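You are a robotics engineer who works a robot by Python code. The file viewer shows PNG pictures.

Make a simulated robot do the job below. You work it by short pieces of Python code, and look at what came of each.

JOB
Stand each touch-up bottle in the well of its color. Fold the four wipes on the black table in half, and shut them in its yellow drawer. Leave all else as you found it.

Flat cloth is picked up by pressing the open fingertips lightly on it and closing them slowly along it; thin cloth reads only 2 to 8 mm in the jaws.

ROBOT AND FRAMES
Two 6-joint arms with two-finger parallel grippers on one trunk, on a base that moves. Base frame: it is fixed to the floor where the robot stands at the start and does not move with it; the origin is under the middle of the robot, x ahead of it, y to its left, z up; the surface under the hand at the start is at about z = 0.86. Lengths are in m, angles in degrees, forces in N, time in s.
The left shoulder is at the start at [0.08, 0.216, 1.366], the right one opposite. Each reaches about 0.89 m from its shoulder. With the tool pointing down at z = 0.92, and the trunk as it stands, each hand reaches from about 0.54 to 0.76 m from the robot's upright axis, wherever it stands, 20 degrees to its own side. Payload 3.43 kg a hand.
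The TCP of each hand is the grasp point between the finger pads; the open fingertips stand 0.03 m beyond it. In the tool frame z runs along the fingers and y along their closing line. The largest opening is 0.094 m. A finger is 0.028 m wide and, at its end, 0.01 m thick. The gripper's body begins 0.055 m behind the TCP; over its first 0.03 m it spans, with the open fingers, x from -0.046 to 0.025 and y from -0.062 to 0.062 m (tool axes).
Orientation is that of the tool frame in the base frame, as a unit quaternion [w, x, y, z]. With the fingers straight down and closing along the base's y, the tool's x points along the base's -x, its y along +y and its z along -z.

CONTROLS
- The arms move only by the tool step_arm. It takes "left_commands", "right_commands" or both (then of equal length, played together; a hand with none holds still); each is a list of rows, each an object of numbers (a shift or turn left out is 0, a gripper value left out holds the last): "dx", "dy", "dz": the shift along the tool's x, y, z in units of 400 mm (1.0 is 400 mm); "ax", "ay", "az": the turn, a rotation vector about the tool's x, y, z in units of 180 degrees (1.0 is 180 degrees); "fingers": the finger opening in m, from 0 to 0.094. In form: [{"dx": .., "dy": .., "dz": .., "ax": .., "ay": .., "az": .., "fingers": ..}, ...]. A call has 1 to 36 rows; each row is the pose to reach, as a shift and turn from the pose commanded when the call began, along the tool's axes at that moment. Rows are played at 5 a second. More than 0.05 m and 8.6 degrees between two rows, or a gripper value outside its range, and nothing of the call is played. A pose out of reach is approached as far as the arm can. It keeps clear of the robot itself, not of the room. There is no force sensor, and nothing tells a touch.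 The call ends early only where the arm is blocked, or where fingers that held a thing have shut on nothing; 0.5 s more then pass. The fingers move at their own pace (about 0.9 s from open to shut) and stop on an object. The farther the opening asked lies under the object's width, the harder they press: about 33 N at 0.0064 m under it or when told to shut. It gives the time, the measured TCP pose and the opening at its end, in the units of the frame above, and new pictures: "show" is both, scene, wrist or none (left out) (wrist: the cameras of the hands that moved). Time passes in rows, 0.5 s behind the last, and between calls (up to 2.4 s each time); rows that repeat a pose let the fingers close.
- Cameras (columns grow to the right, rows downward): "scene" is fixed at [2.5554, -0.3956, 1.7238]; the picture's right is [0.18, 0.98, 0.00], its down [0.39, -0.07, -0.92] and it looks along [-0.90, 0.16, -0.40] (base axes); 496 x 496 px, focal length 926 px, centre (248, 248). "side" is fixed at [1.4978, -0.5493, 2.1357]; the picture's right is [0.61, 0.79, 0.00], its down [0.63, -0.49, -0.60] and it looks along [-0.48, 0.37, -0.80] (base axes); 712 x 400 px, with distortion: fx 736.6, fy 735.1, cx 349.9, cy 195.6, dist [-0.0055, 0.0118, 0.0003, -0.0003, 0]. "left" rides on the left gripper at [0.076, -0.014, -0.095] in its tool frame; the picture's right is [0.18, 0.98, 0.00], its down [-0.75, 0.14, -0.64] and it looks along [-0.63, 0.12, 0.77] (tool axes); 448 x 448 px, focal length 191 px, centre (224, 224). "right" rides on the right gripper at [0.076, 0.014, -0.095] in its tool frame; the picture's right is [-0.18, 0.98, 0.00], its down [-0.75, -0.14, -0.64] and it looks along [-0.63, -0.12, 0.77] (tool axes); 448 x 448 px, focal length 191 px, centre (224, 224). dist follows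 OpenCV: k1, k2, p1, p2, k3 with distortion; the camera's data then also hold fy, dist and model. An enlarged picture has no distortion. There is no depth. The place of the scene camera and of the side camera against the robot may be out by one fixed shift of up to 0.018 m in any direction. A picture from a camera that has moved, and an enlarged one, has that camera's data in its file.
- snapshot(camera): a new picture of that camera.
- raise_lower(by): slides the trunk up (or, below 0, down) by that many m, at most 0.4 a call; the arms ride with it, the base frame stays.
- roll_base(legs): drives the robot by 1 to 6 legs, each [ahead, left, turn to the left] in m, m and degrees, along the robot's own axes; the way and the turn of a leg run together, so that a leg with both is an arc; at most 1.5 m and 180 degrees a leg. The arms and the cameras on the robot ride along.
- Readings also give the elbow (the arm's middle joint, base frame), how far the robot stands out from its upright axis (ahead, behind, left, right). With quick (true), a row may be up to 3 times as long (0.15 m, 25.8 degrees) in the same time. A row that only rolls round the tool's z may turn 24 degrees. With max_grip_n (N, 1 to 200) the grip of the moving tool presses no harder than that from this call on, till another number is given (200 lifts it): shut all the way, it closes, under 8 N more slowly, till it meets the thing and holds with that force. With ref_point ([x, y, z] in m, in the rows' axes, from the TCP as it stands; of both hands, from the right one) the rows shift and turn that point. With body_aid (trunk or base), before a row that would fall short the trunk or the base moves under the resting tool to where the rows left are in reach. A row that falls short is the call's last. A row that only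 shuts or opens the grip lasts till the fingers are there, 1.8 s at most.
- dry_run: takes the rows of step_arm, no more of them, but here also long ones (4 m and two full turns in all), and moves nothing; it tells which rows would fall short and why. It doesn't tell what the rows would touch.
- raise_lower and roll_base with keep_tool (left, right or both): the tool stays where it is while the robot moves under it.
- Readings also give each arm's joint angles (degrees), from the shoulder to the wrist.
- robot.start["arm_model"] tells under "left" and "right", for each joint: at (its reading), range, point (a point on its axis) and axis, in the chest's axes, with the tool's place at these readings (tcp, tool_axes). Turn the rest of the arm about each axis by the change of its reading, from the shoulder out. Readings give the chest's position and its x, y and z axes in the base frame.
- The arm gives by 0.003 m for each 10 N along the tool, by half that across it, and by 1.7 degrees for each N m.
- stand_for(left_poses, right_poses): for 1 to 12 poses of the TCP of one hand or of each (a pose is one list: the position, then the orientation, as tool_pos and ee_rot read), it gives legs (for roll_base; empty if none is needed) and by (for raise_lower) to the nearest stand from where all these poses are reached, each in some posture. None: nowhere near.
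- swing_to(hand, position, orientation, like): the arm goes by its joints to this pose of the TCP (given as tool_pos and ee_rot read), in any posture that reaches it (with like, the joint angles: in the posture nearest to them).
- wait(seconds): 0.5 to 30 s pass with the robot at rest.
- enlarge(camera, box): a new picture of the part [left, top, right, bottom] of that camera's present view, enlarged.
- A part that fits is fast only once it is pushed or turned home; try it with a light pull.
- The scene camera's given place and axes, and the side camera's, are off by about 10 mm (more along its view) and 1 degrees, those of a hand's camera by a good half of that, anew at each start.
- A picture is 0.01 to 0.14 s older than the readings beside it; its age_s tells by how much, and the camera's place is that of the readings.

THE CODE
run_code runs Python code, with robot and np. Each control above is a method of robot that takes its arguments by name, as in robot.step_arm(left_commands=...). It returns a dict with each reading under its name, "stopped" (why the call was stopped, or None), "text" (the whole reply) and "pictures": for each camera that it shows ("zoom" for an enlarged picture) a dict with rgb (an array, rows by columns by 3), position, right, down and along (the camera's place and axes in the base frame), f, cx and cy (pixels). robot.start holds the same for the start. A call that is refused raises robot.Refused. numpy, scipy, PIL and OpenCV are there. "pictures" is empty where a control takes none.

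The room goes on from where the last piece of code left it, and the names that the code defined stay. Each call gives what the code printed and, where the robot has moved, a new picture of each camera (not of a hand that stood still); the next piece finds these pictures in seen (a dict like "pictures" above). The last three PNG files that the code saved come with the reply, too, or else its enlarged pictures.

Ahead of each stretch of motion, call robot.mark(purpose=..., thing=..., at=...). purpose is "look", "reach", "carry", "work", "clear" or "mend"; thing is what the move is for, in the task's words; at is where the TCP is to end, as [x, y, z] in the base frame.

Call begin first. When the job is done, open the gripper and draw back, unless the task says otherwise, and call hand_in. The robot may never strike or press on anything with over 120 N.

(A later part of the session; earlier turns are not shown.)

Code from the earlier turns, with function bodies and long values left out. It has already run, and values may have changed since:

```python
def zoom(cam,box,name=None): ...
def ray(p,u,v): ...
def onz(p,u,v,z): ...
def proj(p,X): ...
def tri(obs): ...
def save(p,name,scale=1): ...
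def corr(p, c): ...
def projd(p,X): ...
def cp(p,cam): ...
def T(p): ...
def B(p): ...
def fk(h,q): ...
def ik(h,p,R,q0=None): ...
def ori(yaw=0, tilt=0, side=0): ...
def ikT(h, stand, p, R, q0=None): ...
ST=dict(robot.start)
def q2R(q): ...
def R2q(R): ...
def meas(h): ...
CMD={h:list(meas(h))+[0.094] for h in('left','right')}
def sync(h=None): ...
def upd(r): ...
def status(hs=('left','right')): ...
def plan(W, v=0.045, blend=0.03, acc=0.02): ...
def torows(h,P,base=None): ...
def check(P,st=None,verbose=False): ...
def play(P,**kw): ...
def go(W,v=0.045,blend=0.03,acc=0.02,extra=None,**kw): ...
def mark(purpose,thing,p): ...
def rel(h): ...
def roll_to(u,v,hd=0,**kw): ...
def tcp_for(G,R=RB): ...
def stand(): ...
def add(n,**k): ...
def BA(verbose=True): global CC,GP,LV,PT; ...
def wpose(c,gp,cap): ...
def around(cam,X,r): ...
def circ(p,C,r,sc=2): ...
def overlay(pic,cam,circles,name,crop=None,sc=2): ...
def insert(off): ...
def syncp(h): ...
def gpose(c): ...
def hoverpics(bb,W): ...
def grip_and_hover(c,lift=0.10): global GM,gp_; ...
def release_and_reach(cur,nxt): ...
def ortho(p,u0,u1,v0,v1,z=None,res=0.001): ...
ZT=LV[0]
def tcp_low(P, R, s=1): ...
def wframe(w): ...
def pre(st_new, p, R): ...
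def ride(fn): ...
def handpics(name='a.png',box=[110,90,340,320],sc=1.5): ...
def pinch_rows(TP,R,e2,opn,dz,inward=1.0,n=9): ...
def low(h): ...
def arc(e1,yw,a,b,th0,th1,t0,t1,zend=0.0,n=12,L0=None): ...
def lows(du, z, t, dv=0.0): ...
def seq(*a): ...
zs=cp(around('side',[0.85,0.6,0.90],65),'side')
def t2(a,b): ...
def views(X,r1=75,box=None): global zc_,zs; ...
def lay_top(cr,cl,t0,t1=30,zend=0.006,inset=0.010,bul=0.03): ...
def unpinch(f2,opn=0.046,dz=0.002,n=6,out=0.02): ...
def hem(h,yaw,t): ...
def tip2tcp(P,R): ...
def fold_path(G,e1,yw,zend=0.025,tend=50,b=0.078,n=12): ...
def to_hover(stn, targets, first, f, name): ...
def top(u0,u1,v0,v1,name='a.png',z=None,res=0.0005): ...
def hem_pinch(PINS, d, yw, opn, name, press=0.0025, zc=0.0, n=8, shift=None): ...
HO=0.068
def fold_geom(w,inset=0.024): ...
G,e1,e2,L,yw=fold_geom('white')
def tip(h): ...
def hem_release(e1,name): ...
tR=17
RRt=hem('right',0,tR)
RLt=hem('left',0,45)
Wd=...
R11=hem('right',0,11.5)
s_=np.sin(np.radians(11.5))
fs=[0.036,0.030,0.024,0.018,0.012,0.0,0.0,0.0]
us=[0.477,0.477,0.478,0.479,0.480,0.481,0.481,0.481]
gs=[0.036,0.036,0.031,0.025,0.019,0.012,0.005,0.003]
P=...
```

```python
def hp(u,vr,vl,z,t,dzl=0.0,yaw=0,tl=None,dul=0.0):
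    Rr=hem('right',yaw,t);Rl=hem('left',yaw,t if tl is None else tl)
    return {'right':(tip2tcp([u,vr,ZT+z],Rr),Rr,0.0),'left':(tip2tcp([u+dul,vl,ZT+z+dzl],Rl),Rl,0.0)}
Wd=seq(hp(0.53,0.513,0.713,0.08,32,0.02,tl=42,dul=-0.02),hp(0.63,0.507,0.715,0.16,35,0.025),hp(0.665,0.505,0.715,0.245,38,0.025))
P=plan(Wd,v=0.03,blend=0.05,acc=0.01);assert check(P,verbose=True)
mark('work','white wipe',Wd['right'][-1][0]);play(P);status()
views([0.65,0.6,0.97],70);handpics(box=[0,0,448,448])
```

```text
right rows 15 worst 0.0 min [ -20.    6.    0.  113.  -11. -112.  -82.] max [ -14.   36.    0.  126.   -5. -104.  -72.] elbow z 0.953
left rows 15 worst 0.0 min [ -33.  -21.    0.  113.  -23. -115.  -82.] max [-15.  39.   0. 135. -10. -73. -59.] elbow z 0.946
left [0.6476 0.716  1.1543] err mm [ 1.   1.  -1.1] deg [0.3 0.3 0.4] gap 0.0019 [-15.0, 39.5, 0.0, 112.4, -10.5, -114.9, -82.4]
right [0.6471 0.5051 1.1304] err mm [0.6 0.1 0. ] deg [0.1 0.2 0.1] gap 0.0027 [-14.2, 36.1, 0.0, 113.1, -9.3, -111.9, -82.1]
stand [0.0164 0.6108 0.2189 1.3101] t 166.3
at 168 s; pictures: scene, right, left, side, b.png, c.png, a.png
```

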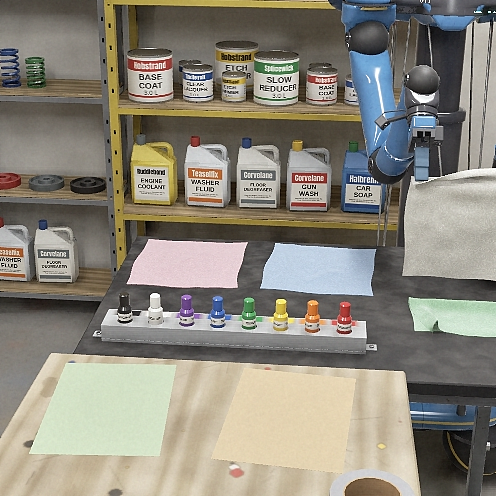

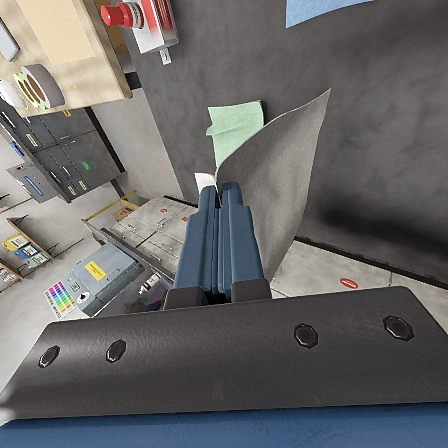

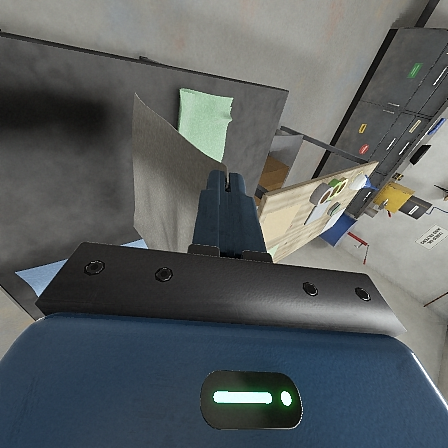

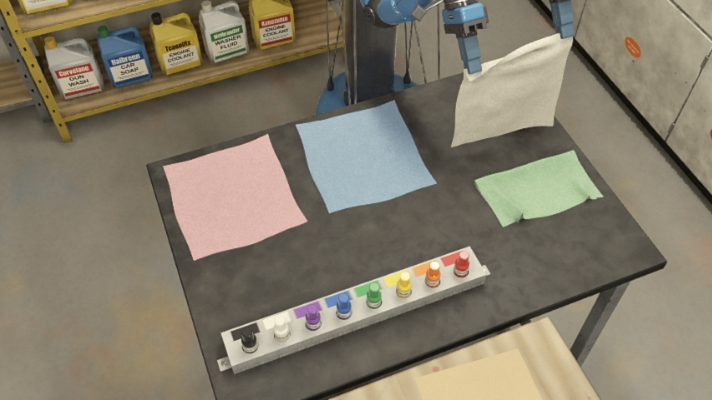

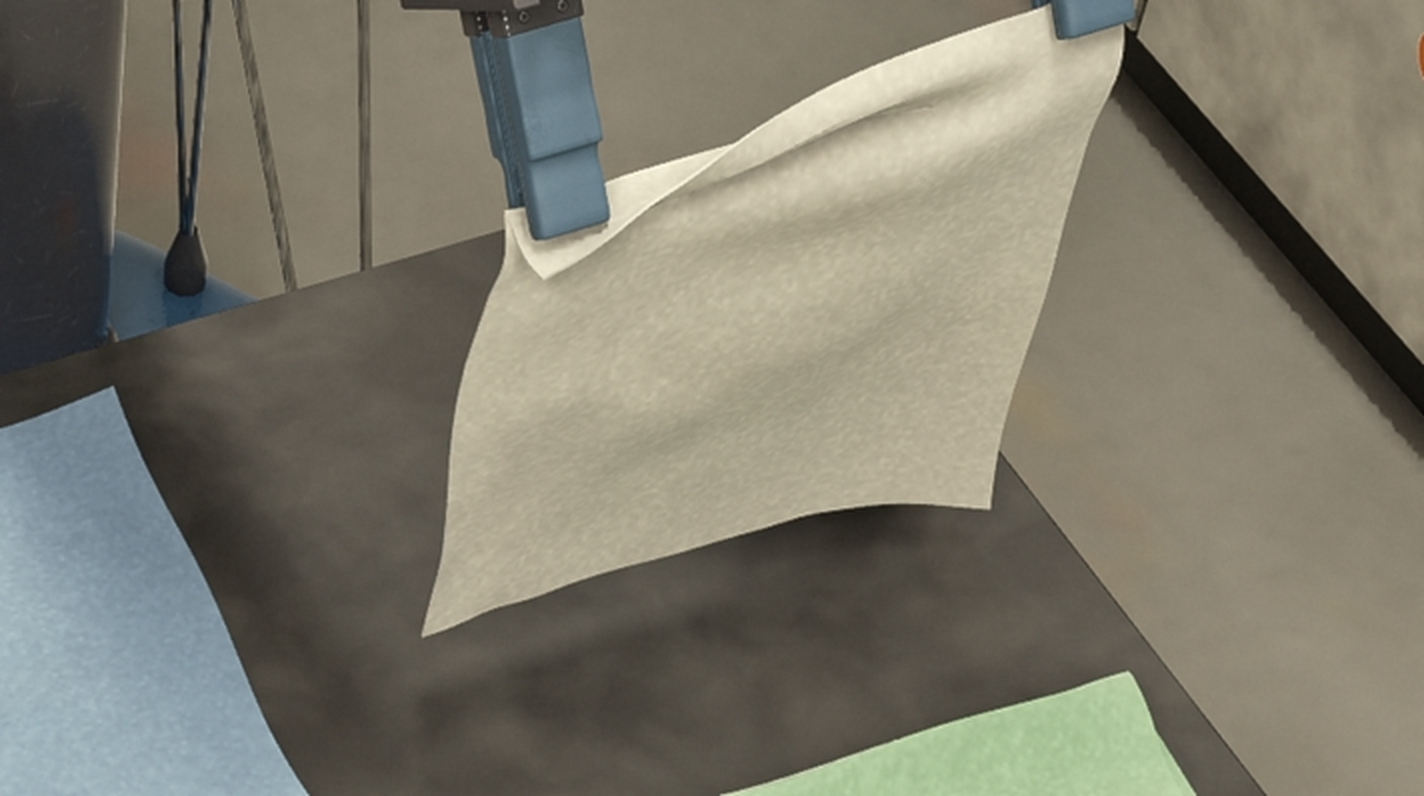

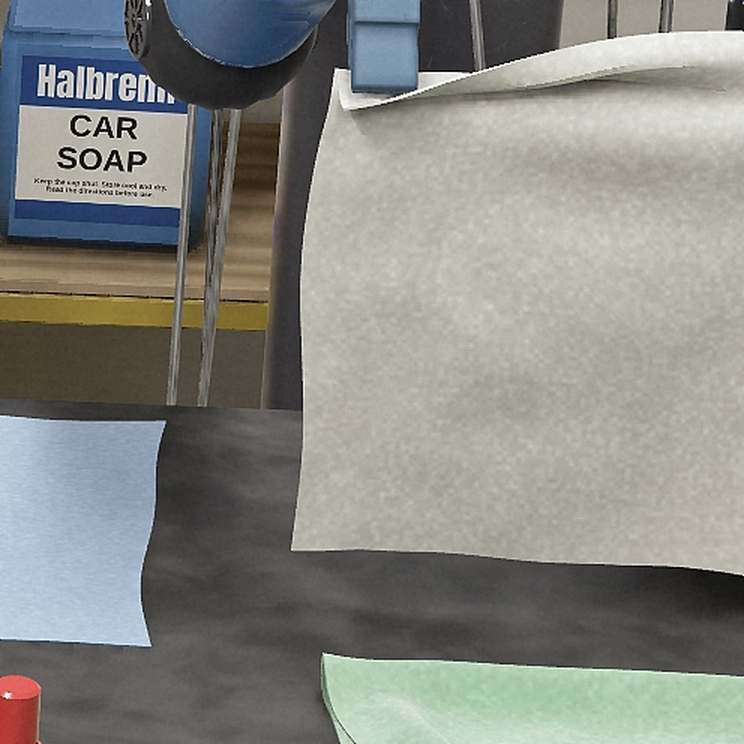

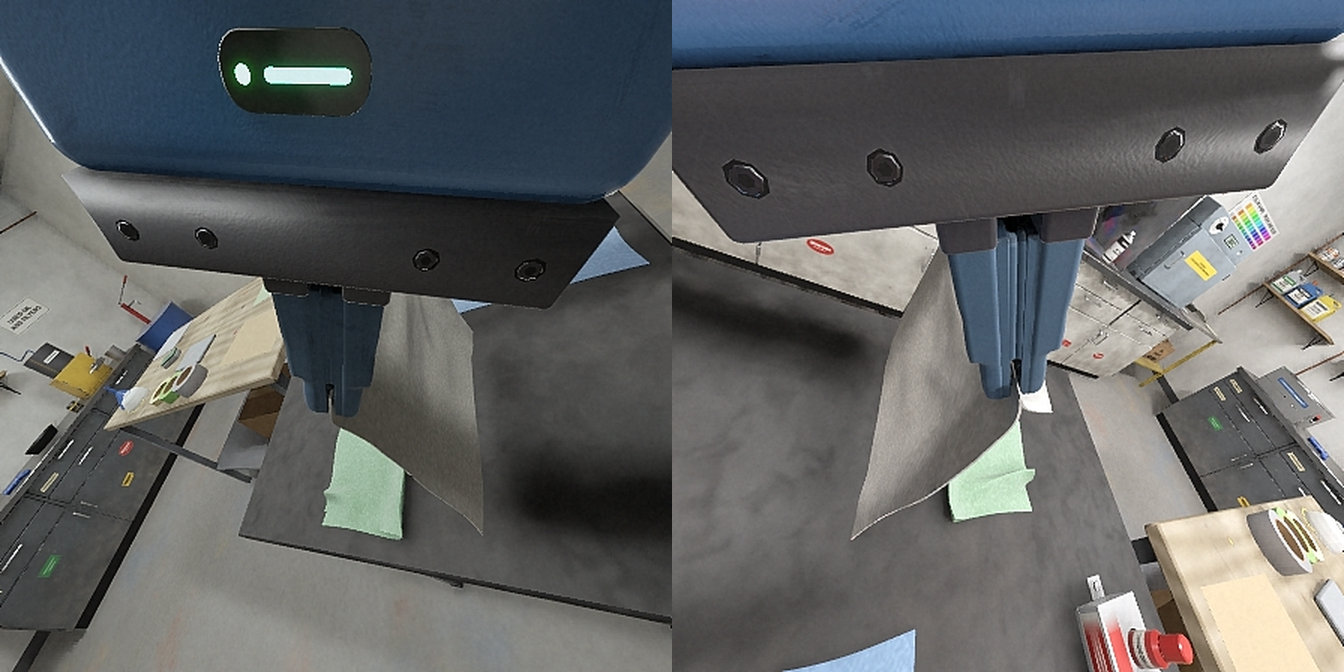

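```python
Xr,e_=t2((422,637),(291,550));Xl,e2_=tri([(zs,991/2,509/2),(cp(seen['left'],'left'),135,92)]);Xl=T(Xl)-[0,0,ZT];print(Xr,e_,Xl,e2_)
hr=0.245-Xr[2];hl=0.27-Xl[2];print('hang',hr,hl)
```

```text
[0.6484 0.4834 0.0149] [0.0008 0.0008] [0.6844 0.7282 0.0277] [0.003973437379885369, 0.003973437379885456]
hang 0.23006109722213774 0.24230860432616053
at 168 s; pictures: none, as the robot has not moved
```

```python
Wd=seq(hp(0.662,0.505,0.715,0.231,39,0.021),hp(0.532,0.505,0.715,0.107,42,0.021))
P=plan(Wd,v=0.022,blend=0.01,acc=0.01);assert check(P,verbose=True)
mark('work','white wipe',Wd['right'][-1][0]);play(P);status()
views([0.58,0.6,0.91],62);handpics(box=[0,0,448,448])
```

```text
right rows 11 worst 0.0 min [ -21.    1.    0.  114.  -14. -111.  -82.] max [-14.  35.   0. 133. -10. -94. -75.] elbow z 0.949
left rows 11 worst 0.0 min [ -22.    4.    0.  113.  -15. -113.  -82.] max [-15.  38.   0. 134. -10. -98. -76.] elbow z 0.951
left [0.5127 0.7153 1.0114] err mm [ 0.8  0.3 -0.6] deg [0.3 0.3 0.4] gap 0.0019 [-22.1, 4.3, 0.0, 134.1, -15.0, -98.7, -75.5]
right [0.5127 0.5053 0.9907] err mm [ 0.8  0.3 -0.3] deg [0.2 0.1 0.1] gap 0.0027 [-21.2, 1.5, 0.0, 132.7, -14.0, -94.3, -74.6]
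stand [0.0163 0.6108 0.2189 1.3101] t 170.9
at 171 s; pictures: scene, right, left, side, b.png, c.png, a.png
```

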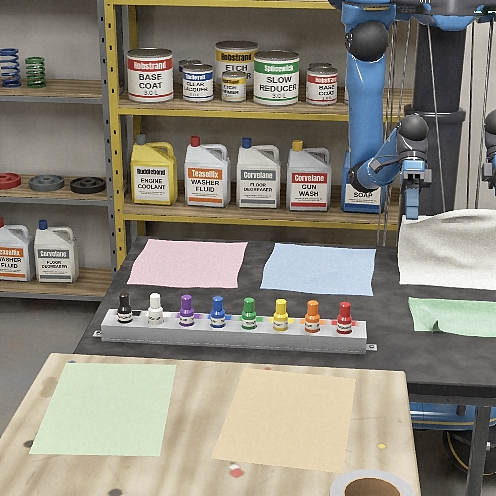

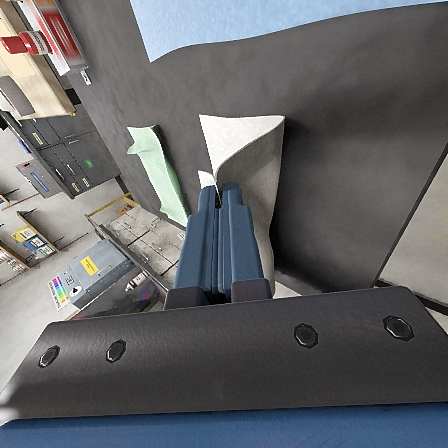

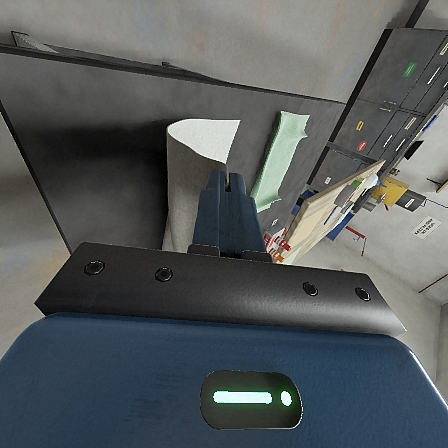

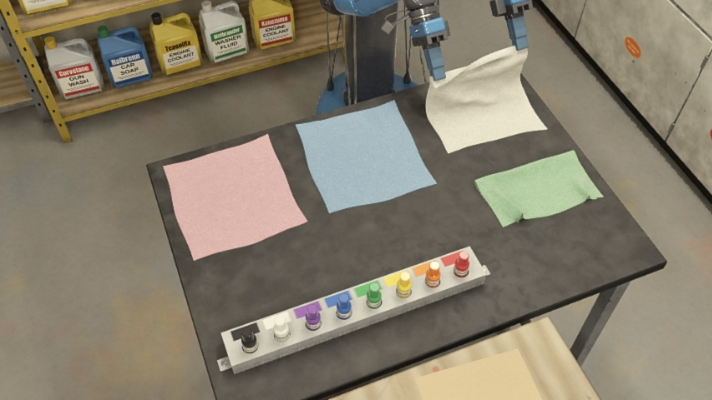

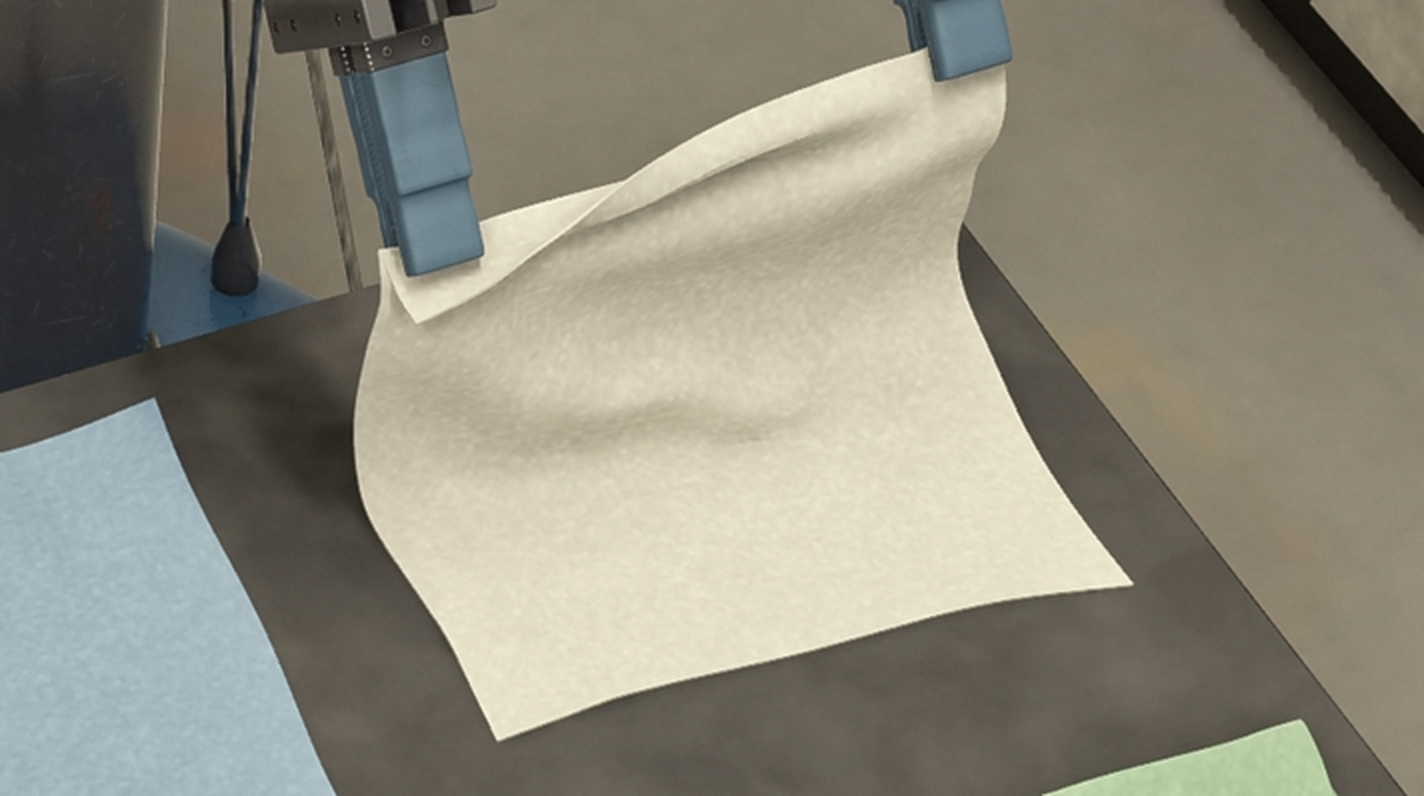

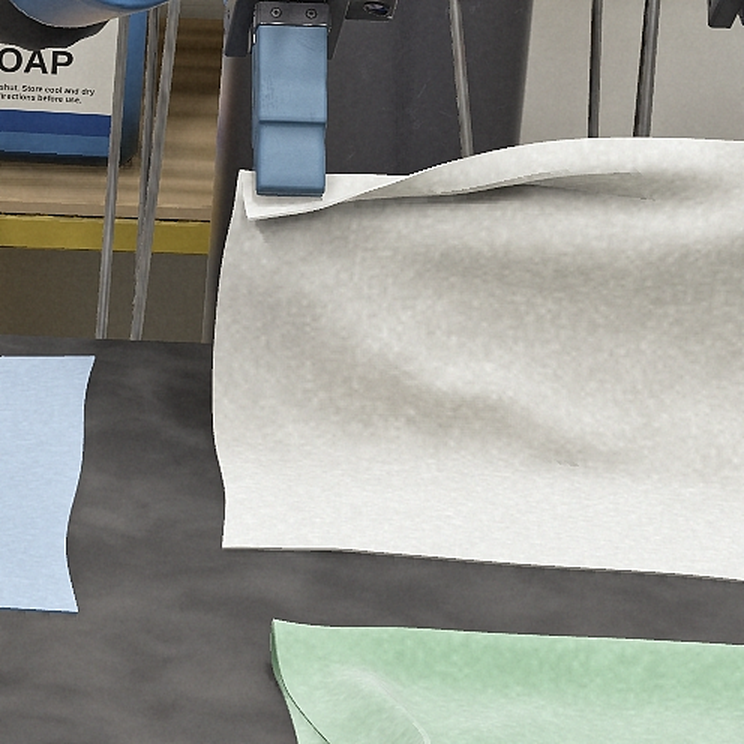

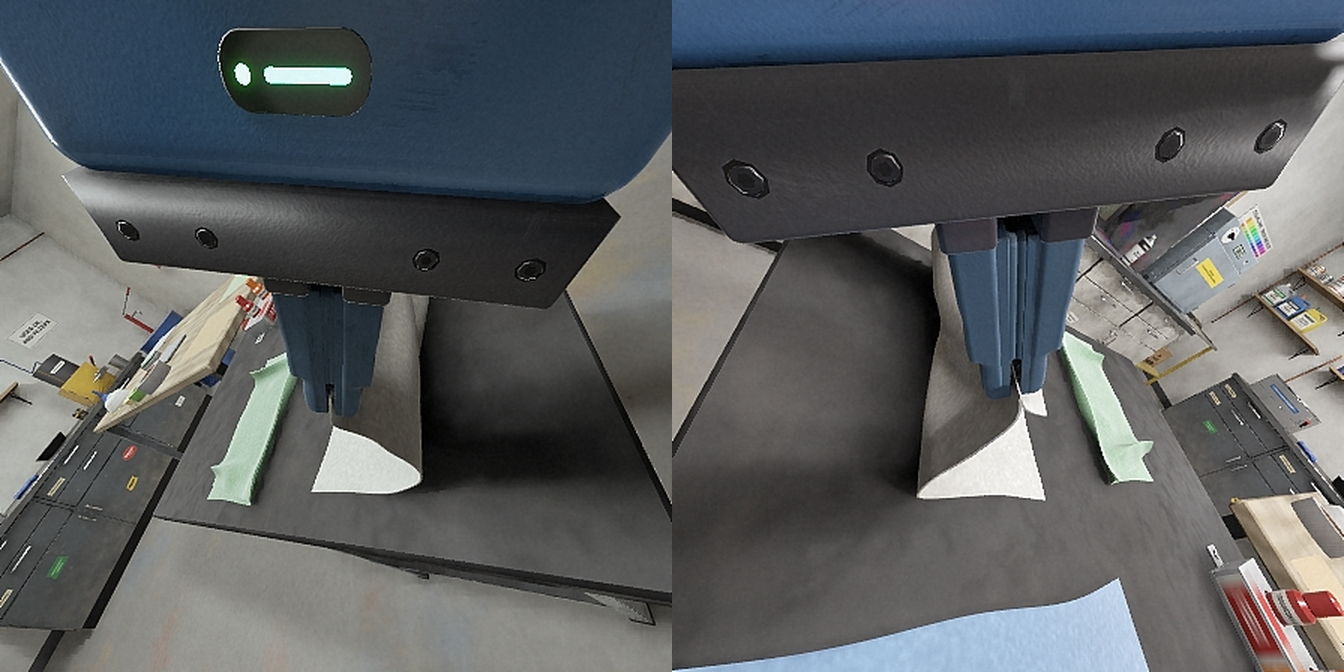

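```python
cr=T(onz(zs,498/2,741/2,ZT));cl=T(onz(zs,1133/2,584/2,ZT));print(cr,cl)
def lay_top_hem(cr,cl,ms,ins,t0,t1=2,zend=0.016,bul=0.012):
    f2=(cl-cr)/np.linalg.norm(cl-cr);f1=np.array([f2[1],-f2[0],0]);y_=np.degrees(np.arctan2(f1[1],f1[0]));W={}
    for h,C,sg in(('right',cr,1),('left',cl,-1)):
        s=tip(h);e=C-f1*ms[h]+f2*sg*ins[h]+[0,0,zend];W[h]=[]
        for t in np.linspace(0,1,7)[1:]:
            R=hem(h,y_*t,t0+(t1-t0)*t);d=e-s;nrm=f1*(-d[2])+np.array([0,0,d@f1]);nrm/=np.linalg.norm(nrm)
            W[h].append((tip2tcp(s+d*t+nrm*bul*4*t*(1-t),R),R,0.0))
    return W,f1,f2,y_
Wd,f1,f2,y_=lay_top_hem(cr,cl,{'right':0.043,'left':0.022},{'right':0.024,'left':0.014},42);print(y_,Wd['right'][-1][0],Wd['left'][-1][0])
P=plan(Wd,v=0.02,blend=0.015,acc=0.01);assert check(P,verbose=True)
mark('work','white wipe',Wd['right'][-1][0]);play(P);status()
views([0.6,0.6,0.89],55);handpics(box=[40,0,400,360])
```

```text
[0.6618 0.4772 0.8618] [0.6809 0.7271 0.8618]
-4.371736433501889 [0.6197 0.5044 0.9077] [0.6569 0.7149 0.9077]
right rows 14 worst 0.0 min [ -21.    3.    0.   82.  -14. -112.  -76.] max [-12.  32.   0. 132.  -1. -95. -74.] elbow z 0.95
left rows 14 worst 0.0 min [ -21.    5.    0.   70.  -14. -109.  -83.] max [-12.  38.   0. 133.  -0. -99. -76.] elbow z 0.953
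left [0.6571 0.7171 0.9067] err mm [ 0.2  2.3 -1. ] deg [-0.1  0.3  0.5] gap 0.0019 [-11.3, 38.2, 0.0, 70.0, -0.2, -106.5, -82.8]
right [0.6205 0.5054 0.9076] err mm [ 0.8  0.9 -0.1] deg [-0.   0.2  0.1] gap 0.0027 [-11.8, 31.8, 0.0, 81.5, -0.5, -111.5, -74.0]
stand [0.0162 0.6109 0.2189 1.3101] t 174.4
at 174 s; pictures: scene, right, left, side, b.png, c.png, a.png
```

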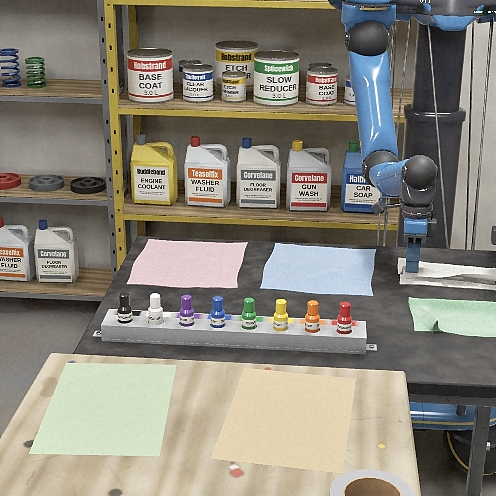

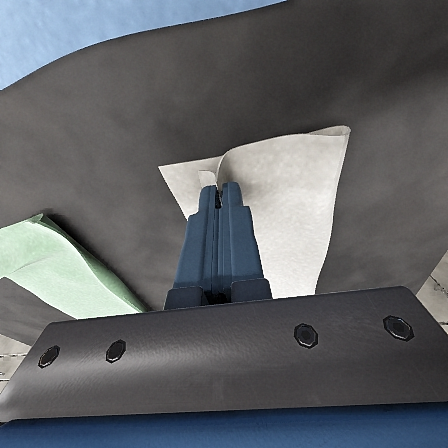

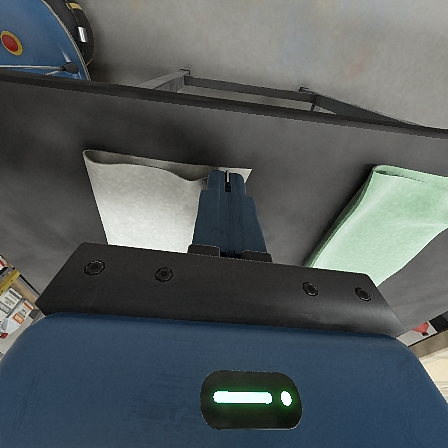

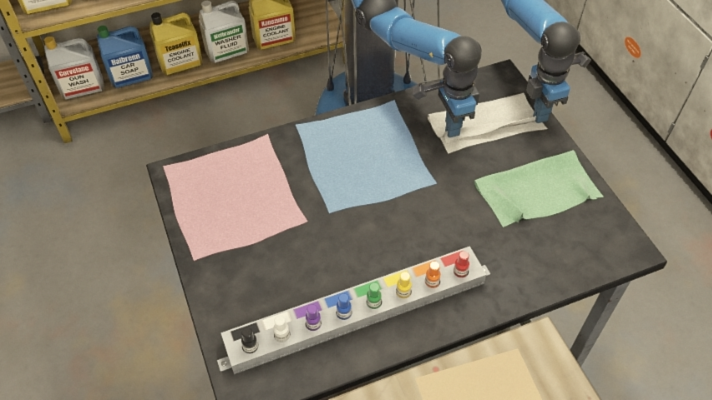

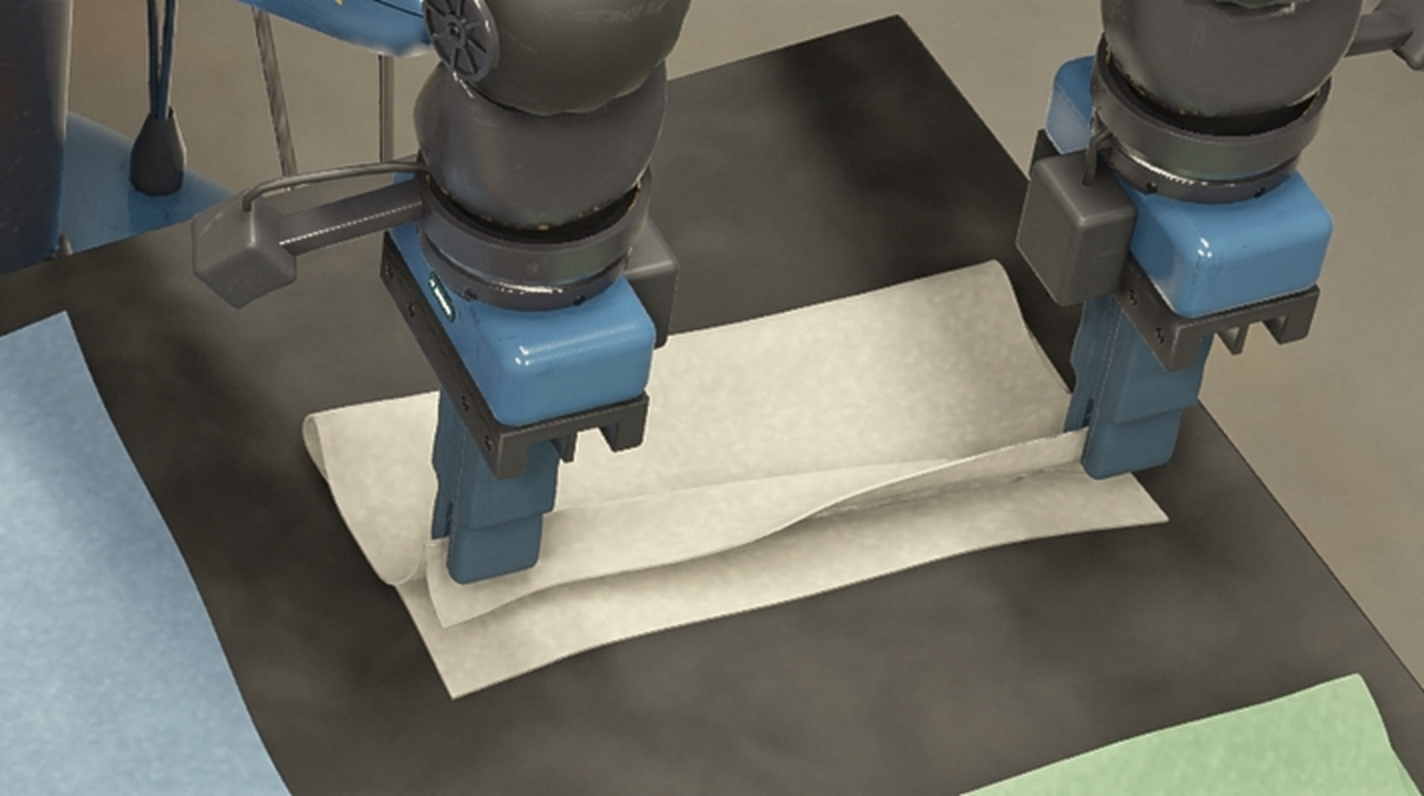

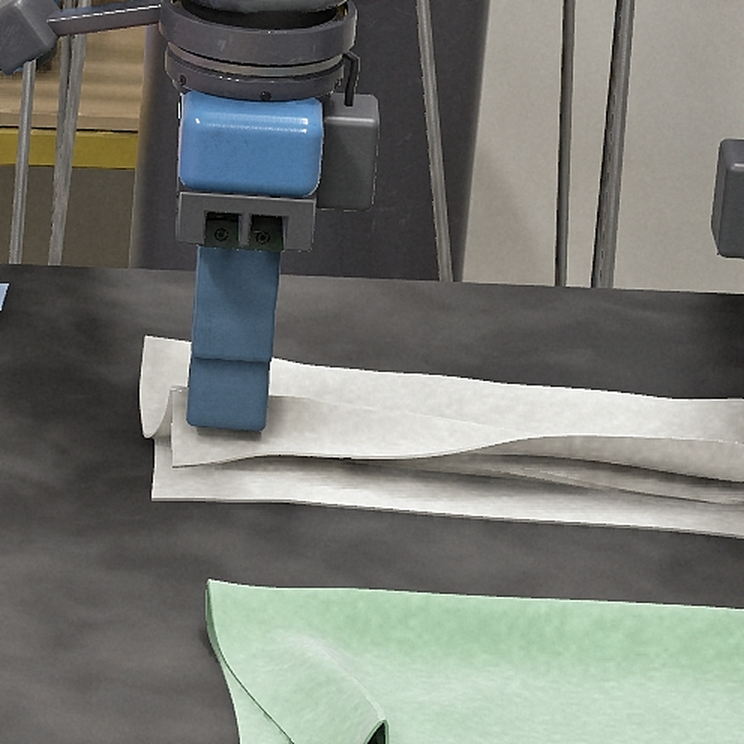

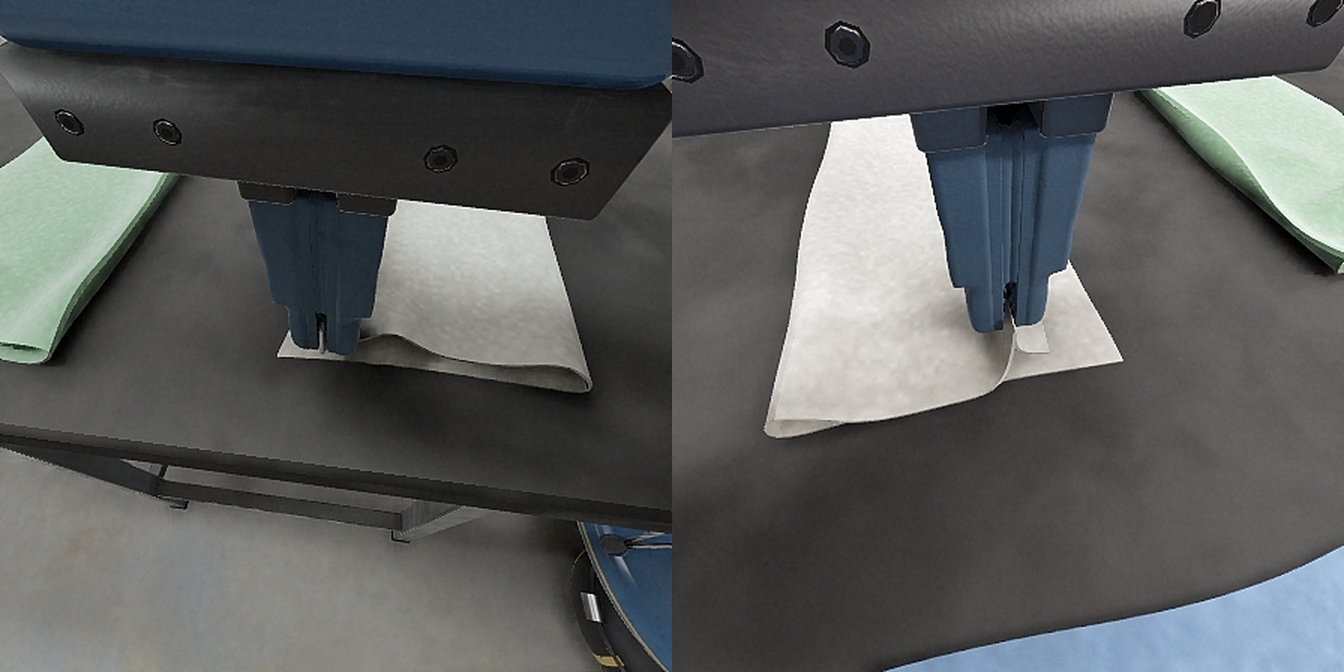

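```python
print('crease r',t2((309,417),(146,337)),T(onz(zs,304/2,432/2,ZT+0.008)),'crease l',T(onz(zs,996/2,262/2,ZT+0.014)))
print('flap',t2((444,627),(173,466)),'fin',t2((428,543),(172,390)),'cr',T(onz(zs,453/2,698/2,ZT)),T(onz(zs,1168/2,520/2,ZT)),tip('right'),tip('left'))
```

```text
crease r (array([0.5464, 0.4806, 0.0154]), array([0.0005, 0.0005])) [0.5461 0.4791 0.8698] crease l [0.5673 0.7252 0.8758]
flap (array([0.6351, 0.4868, 0.0015]), array([0.0003, 0.0003])) fin (array([0.6195, 0.4859, 0.0257]), array([0.0005, 0.0005])) cr [0.6618 0.4772 0.8618] [0.6804 0.7272 0.8618] [0.6208 0.5044 0.8778] [0.6579 0.7148 0.8778]
at 174 s; pictures: none, as the robot has not moved
```

```python
P={}
for h,fw in(('right',0.014),('left',0.008)):
    p,R,_=CMD[h]
    P[h]=[(p+f1*a+[0,0,b],R,f) for a,b,f in((fw*.5,0.005,0.0),(fw,0.006,0.0),(fw,0.006,0.035),(fw+0.004,0.004,0.035),(fw+0.012,0.0,0.035),(fw+0.024,-0.002,0.035),(fw+0.036,-0.001,0.035),(fw+0.046,0.006,0.035),(fw+0.05,0.02,0.035),(fw+0.05,0.035,0.035))]
assert check(P,verbose=True)
mark('clear','white wipe',P['right'][-1][0]);play(P);status()
views([0.6,0.6,0.89],55);handpics(box=[40,0,400,360])
```

```text
right rows 10 worst 0.0 min [ -12.   33.    0.   64.   -1. -111.  -76.] max [ -10.   44.    0.   80.   -1. -104.  -74.] elbow z 1.026
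left rows 10 worst 0.0 min [ -12.   39.    0.   50.   -0. -107.  -84.] max [-11.  51.   0.  70.  -0. -97. -83.] elbow z 1.052
left [0.7146 0.7129 0.9417] err mm [-0.1  2.5 -1. ] deg [0.  0.  0.5] gap 0.0348 [-10.7, 51.0, 0.0, 52.1, -0.3, -101.1, -83.4]
right [0.6836 0.4995 0.9426] err mm [ 0.1 -0.1 -0.1] deg [0.1 0.1 0.2] gap 0.0346 [-10.0, 43.9, 0.0, 66.0, -0.5, -108.0, -75.8]
stand [0.0162 0.6107 0.2189 1.3101] t 177.2
at 177 s; pictures: scene, right, left, side, b.png, c.png, a.png
```

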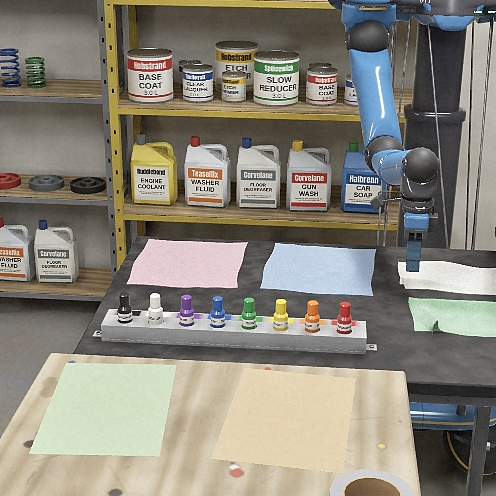

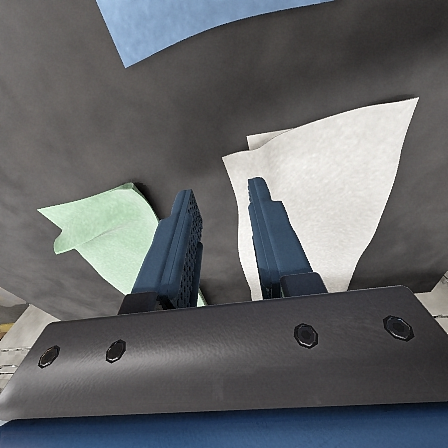

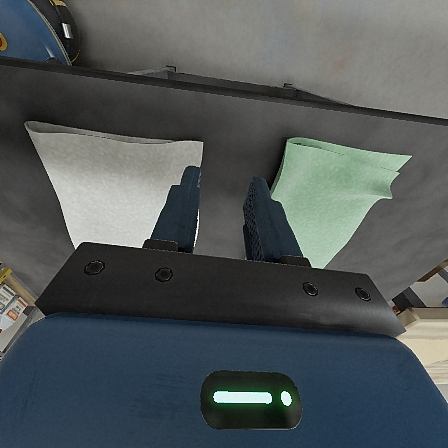

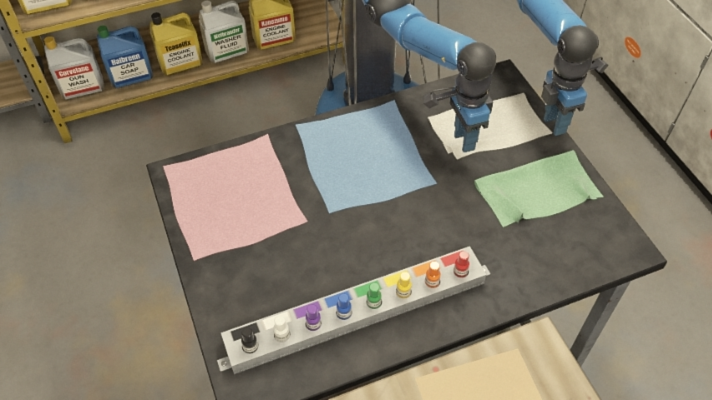

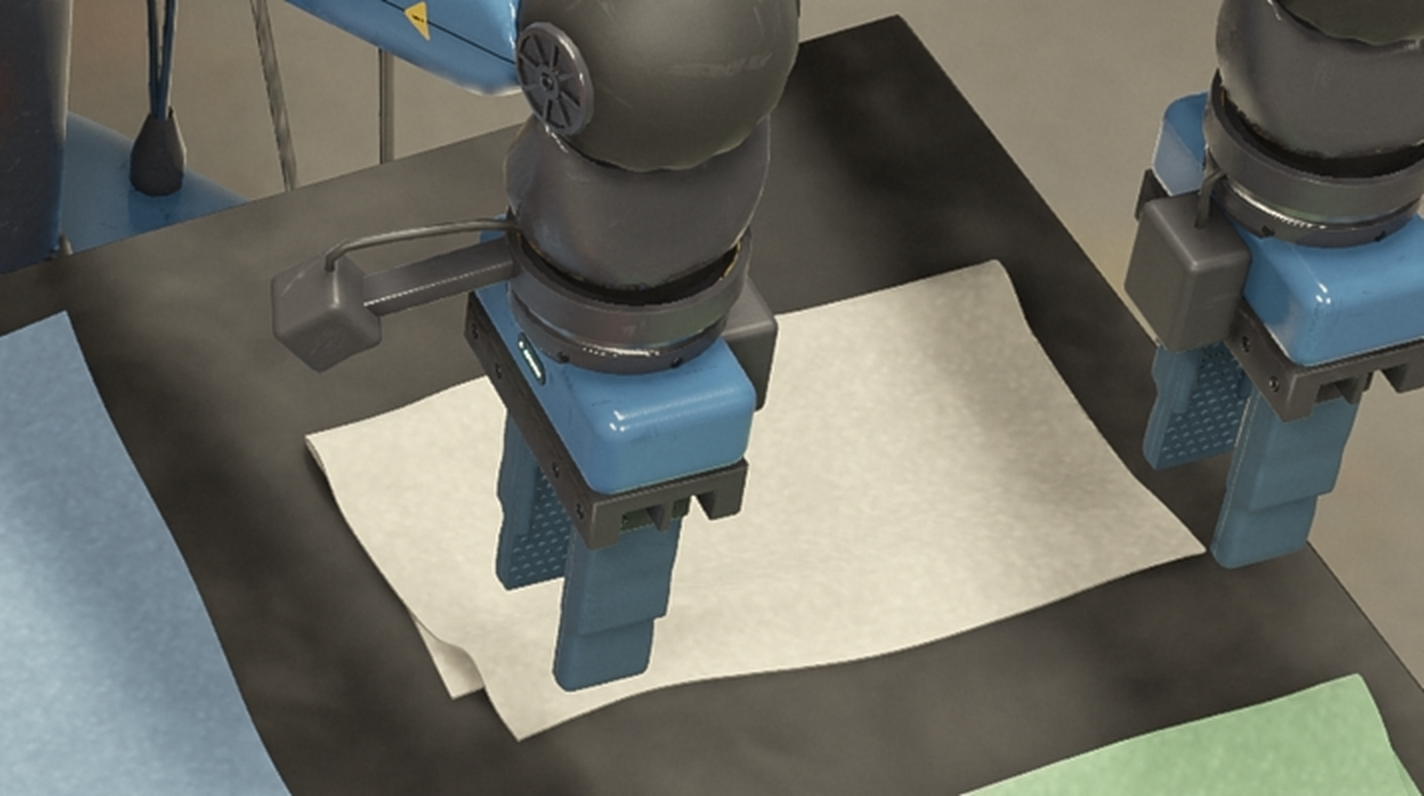

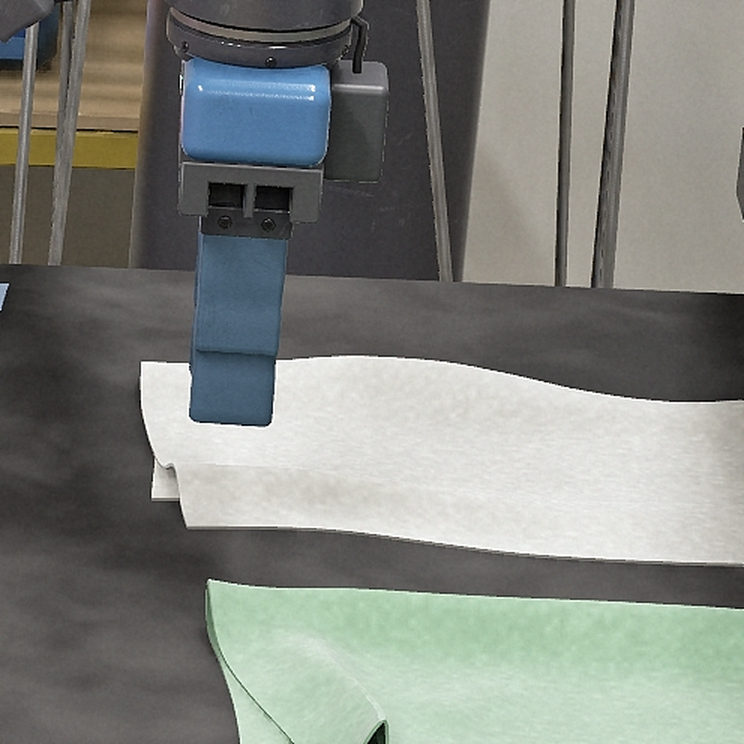

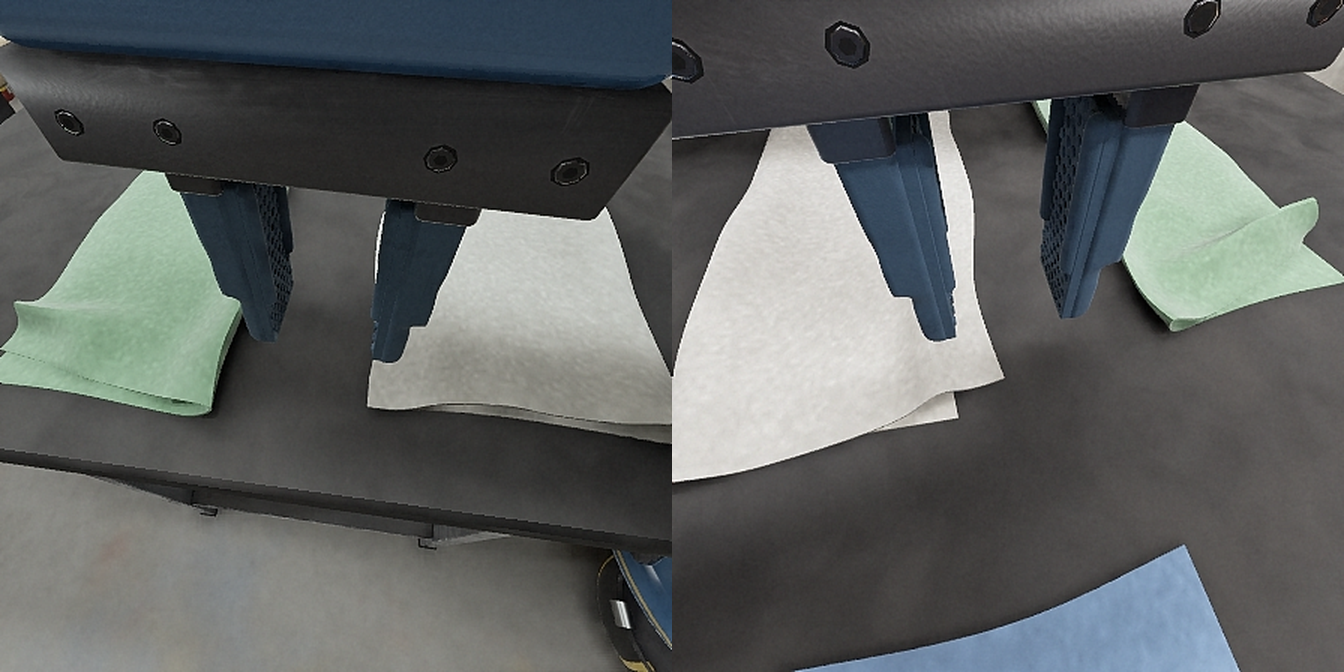

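```python
G,e1,e2,L,yw=fold_geom('blue');print(G,yw)
mark('reach','blue wipe',tip2tcp(G['right']['pin'],hem('right',yw,0)))
ride(lambda:roll_to(0.02,0.295,0));status()
def hem_pinch(PINS,d,yw,opn,name,press=0.003,zc=0.0,n=11,shift=None):
    for h in PINS: syncp(h)
    RR={h:hem(h,yw,0) for h in PINS};TP={h:tip2tcp(np.r_[PINS[h][:2],ZT+zc-press],RR[h]) for h in PINS}
    mark('reach',name,TP['right'])
    go({h:[(TP[h]+[0,0,0.024],RR[h],opn),(TP[h],RR[h])] for h in PINS},v=[0.018,0.007],blend=0.008);status()
    fs=list(np.linspace(opn,0.010,n)[1:])+[0,0,0];sh=(opn-0.004)/2 if shift is None else shift
    mark('work',name,TP['right']+d*sh)
    play({h:[(TP[h]+d*sh*min(1,i/n),RR[h],float(f)) for i,f in enumerate(fs)] for h in PINS});status()
top(0.42,0.80,0.13,0.79,'d.png')
hem_pinch({h:G[h]['pin']+e1*0.001 for h in G},-e1,yw,HO,'blue wipe')
handpics(box=[80,40,380,340]);views([0.62,0.3,0.89],62)
```

```text
{'right': {'pin': array([0.6806, 0.1915, 0.8618]), 'held': array([0.6487, 0.1935, 0.8618]), 'end': array([0.5184, 0.2019, 0.8618])}, 'left': {'pin': array([0.6902, 0.3936, 0.8618]), 'held': array([0.6583, 0.3956, 0.8618]), 'end': array([0.5278, 0.4041, 0.8618])}} -3.6903713271839553
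left [0.7192 0.4053 0.9414] err mm [ 0.5  1.9 -1.3] deg [-0.2  0.   0.6] gap 0.0348 [-10.7, 51.1, 0.0, 51.8, -0.3, -101.0, -83.4]
right [0.6872 0.1923 0.9426] err mm [ 0.6 -0.3 -0.1] deg [0.1 0.1 0.2] gap 0.0346 [-10.0, 44.0, 0.0, 65.8, -0.4, -107.9, -75.8]
stand [ 0.0198  0.3068 -0.0424  1.3101] t 179.5
left [0.691  0.3915 0.8914] err mm [-0.2 -2.   2.6] deg [-0.   0.2  0.5] gap 0.0678 [-12.2, 46.0, 0.0, 52.5, 0.0, -98.6, -81.0]
right [0.6817 0.1902 0.892 ] err mm [ 0.  -1.2  3.2] deg [ 0.  -0.2  0.1] gap 0.0672 [-9.9, 42.6, 0.0, 59.0, -0.1, -101.5, -76.5]
stand [ 0.0187  0.3048 -0.0424  1.3103] t 181.2
left [0.6606 0.3931 0.8914] err mm [ 1.3 -2.5  2.6] deg [-0.  -0.6  0.5] gap 0.0089 [-12.7, 39.0, 0.0, 65.8, -0.1, -104.2, -80.3]
right [0.6518 0.192  0.892 ] err mm [ 2.1 -1.5  3.2] deg [-0.1 -0.3  0.4] gap 0.0027 [-10.7, 36.7, 0.0, 70.0, -0.2, -106.4, -76.0]
stand [ 0.0197  0.3046 -0.0424  1.3101] t 184.9
at 185 s; pictures: scene, right, left, side, a.png, b.png, c.png
```

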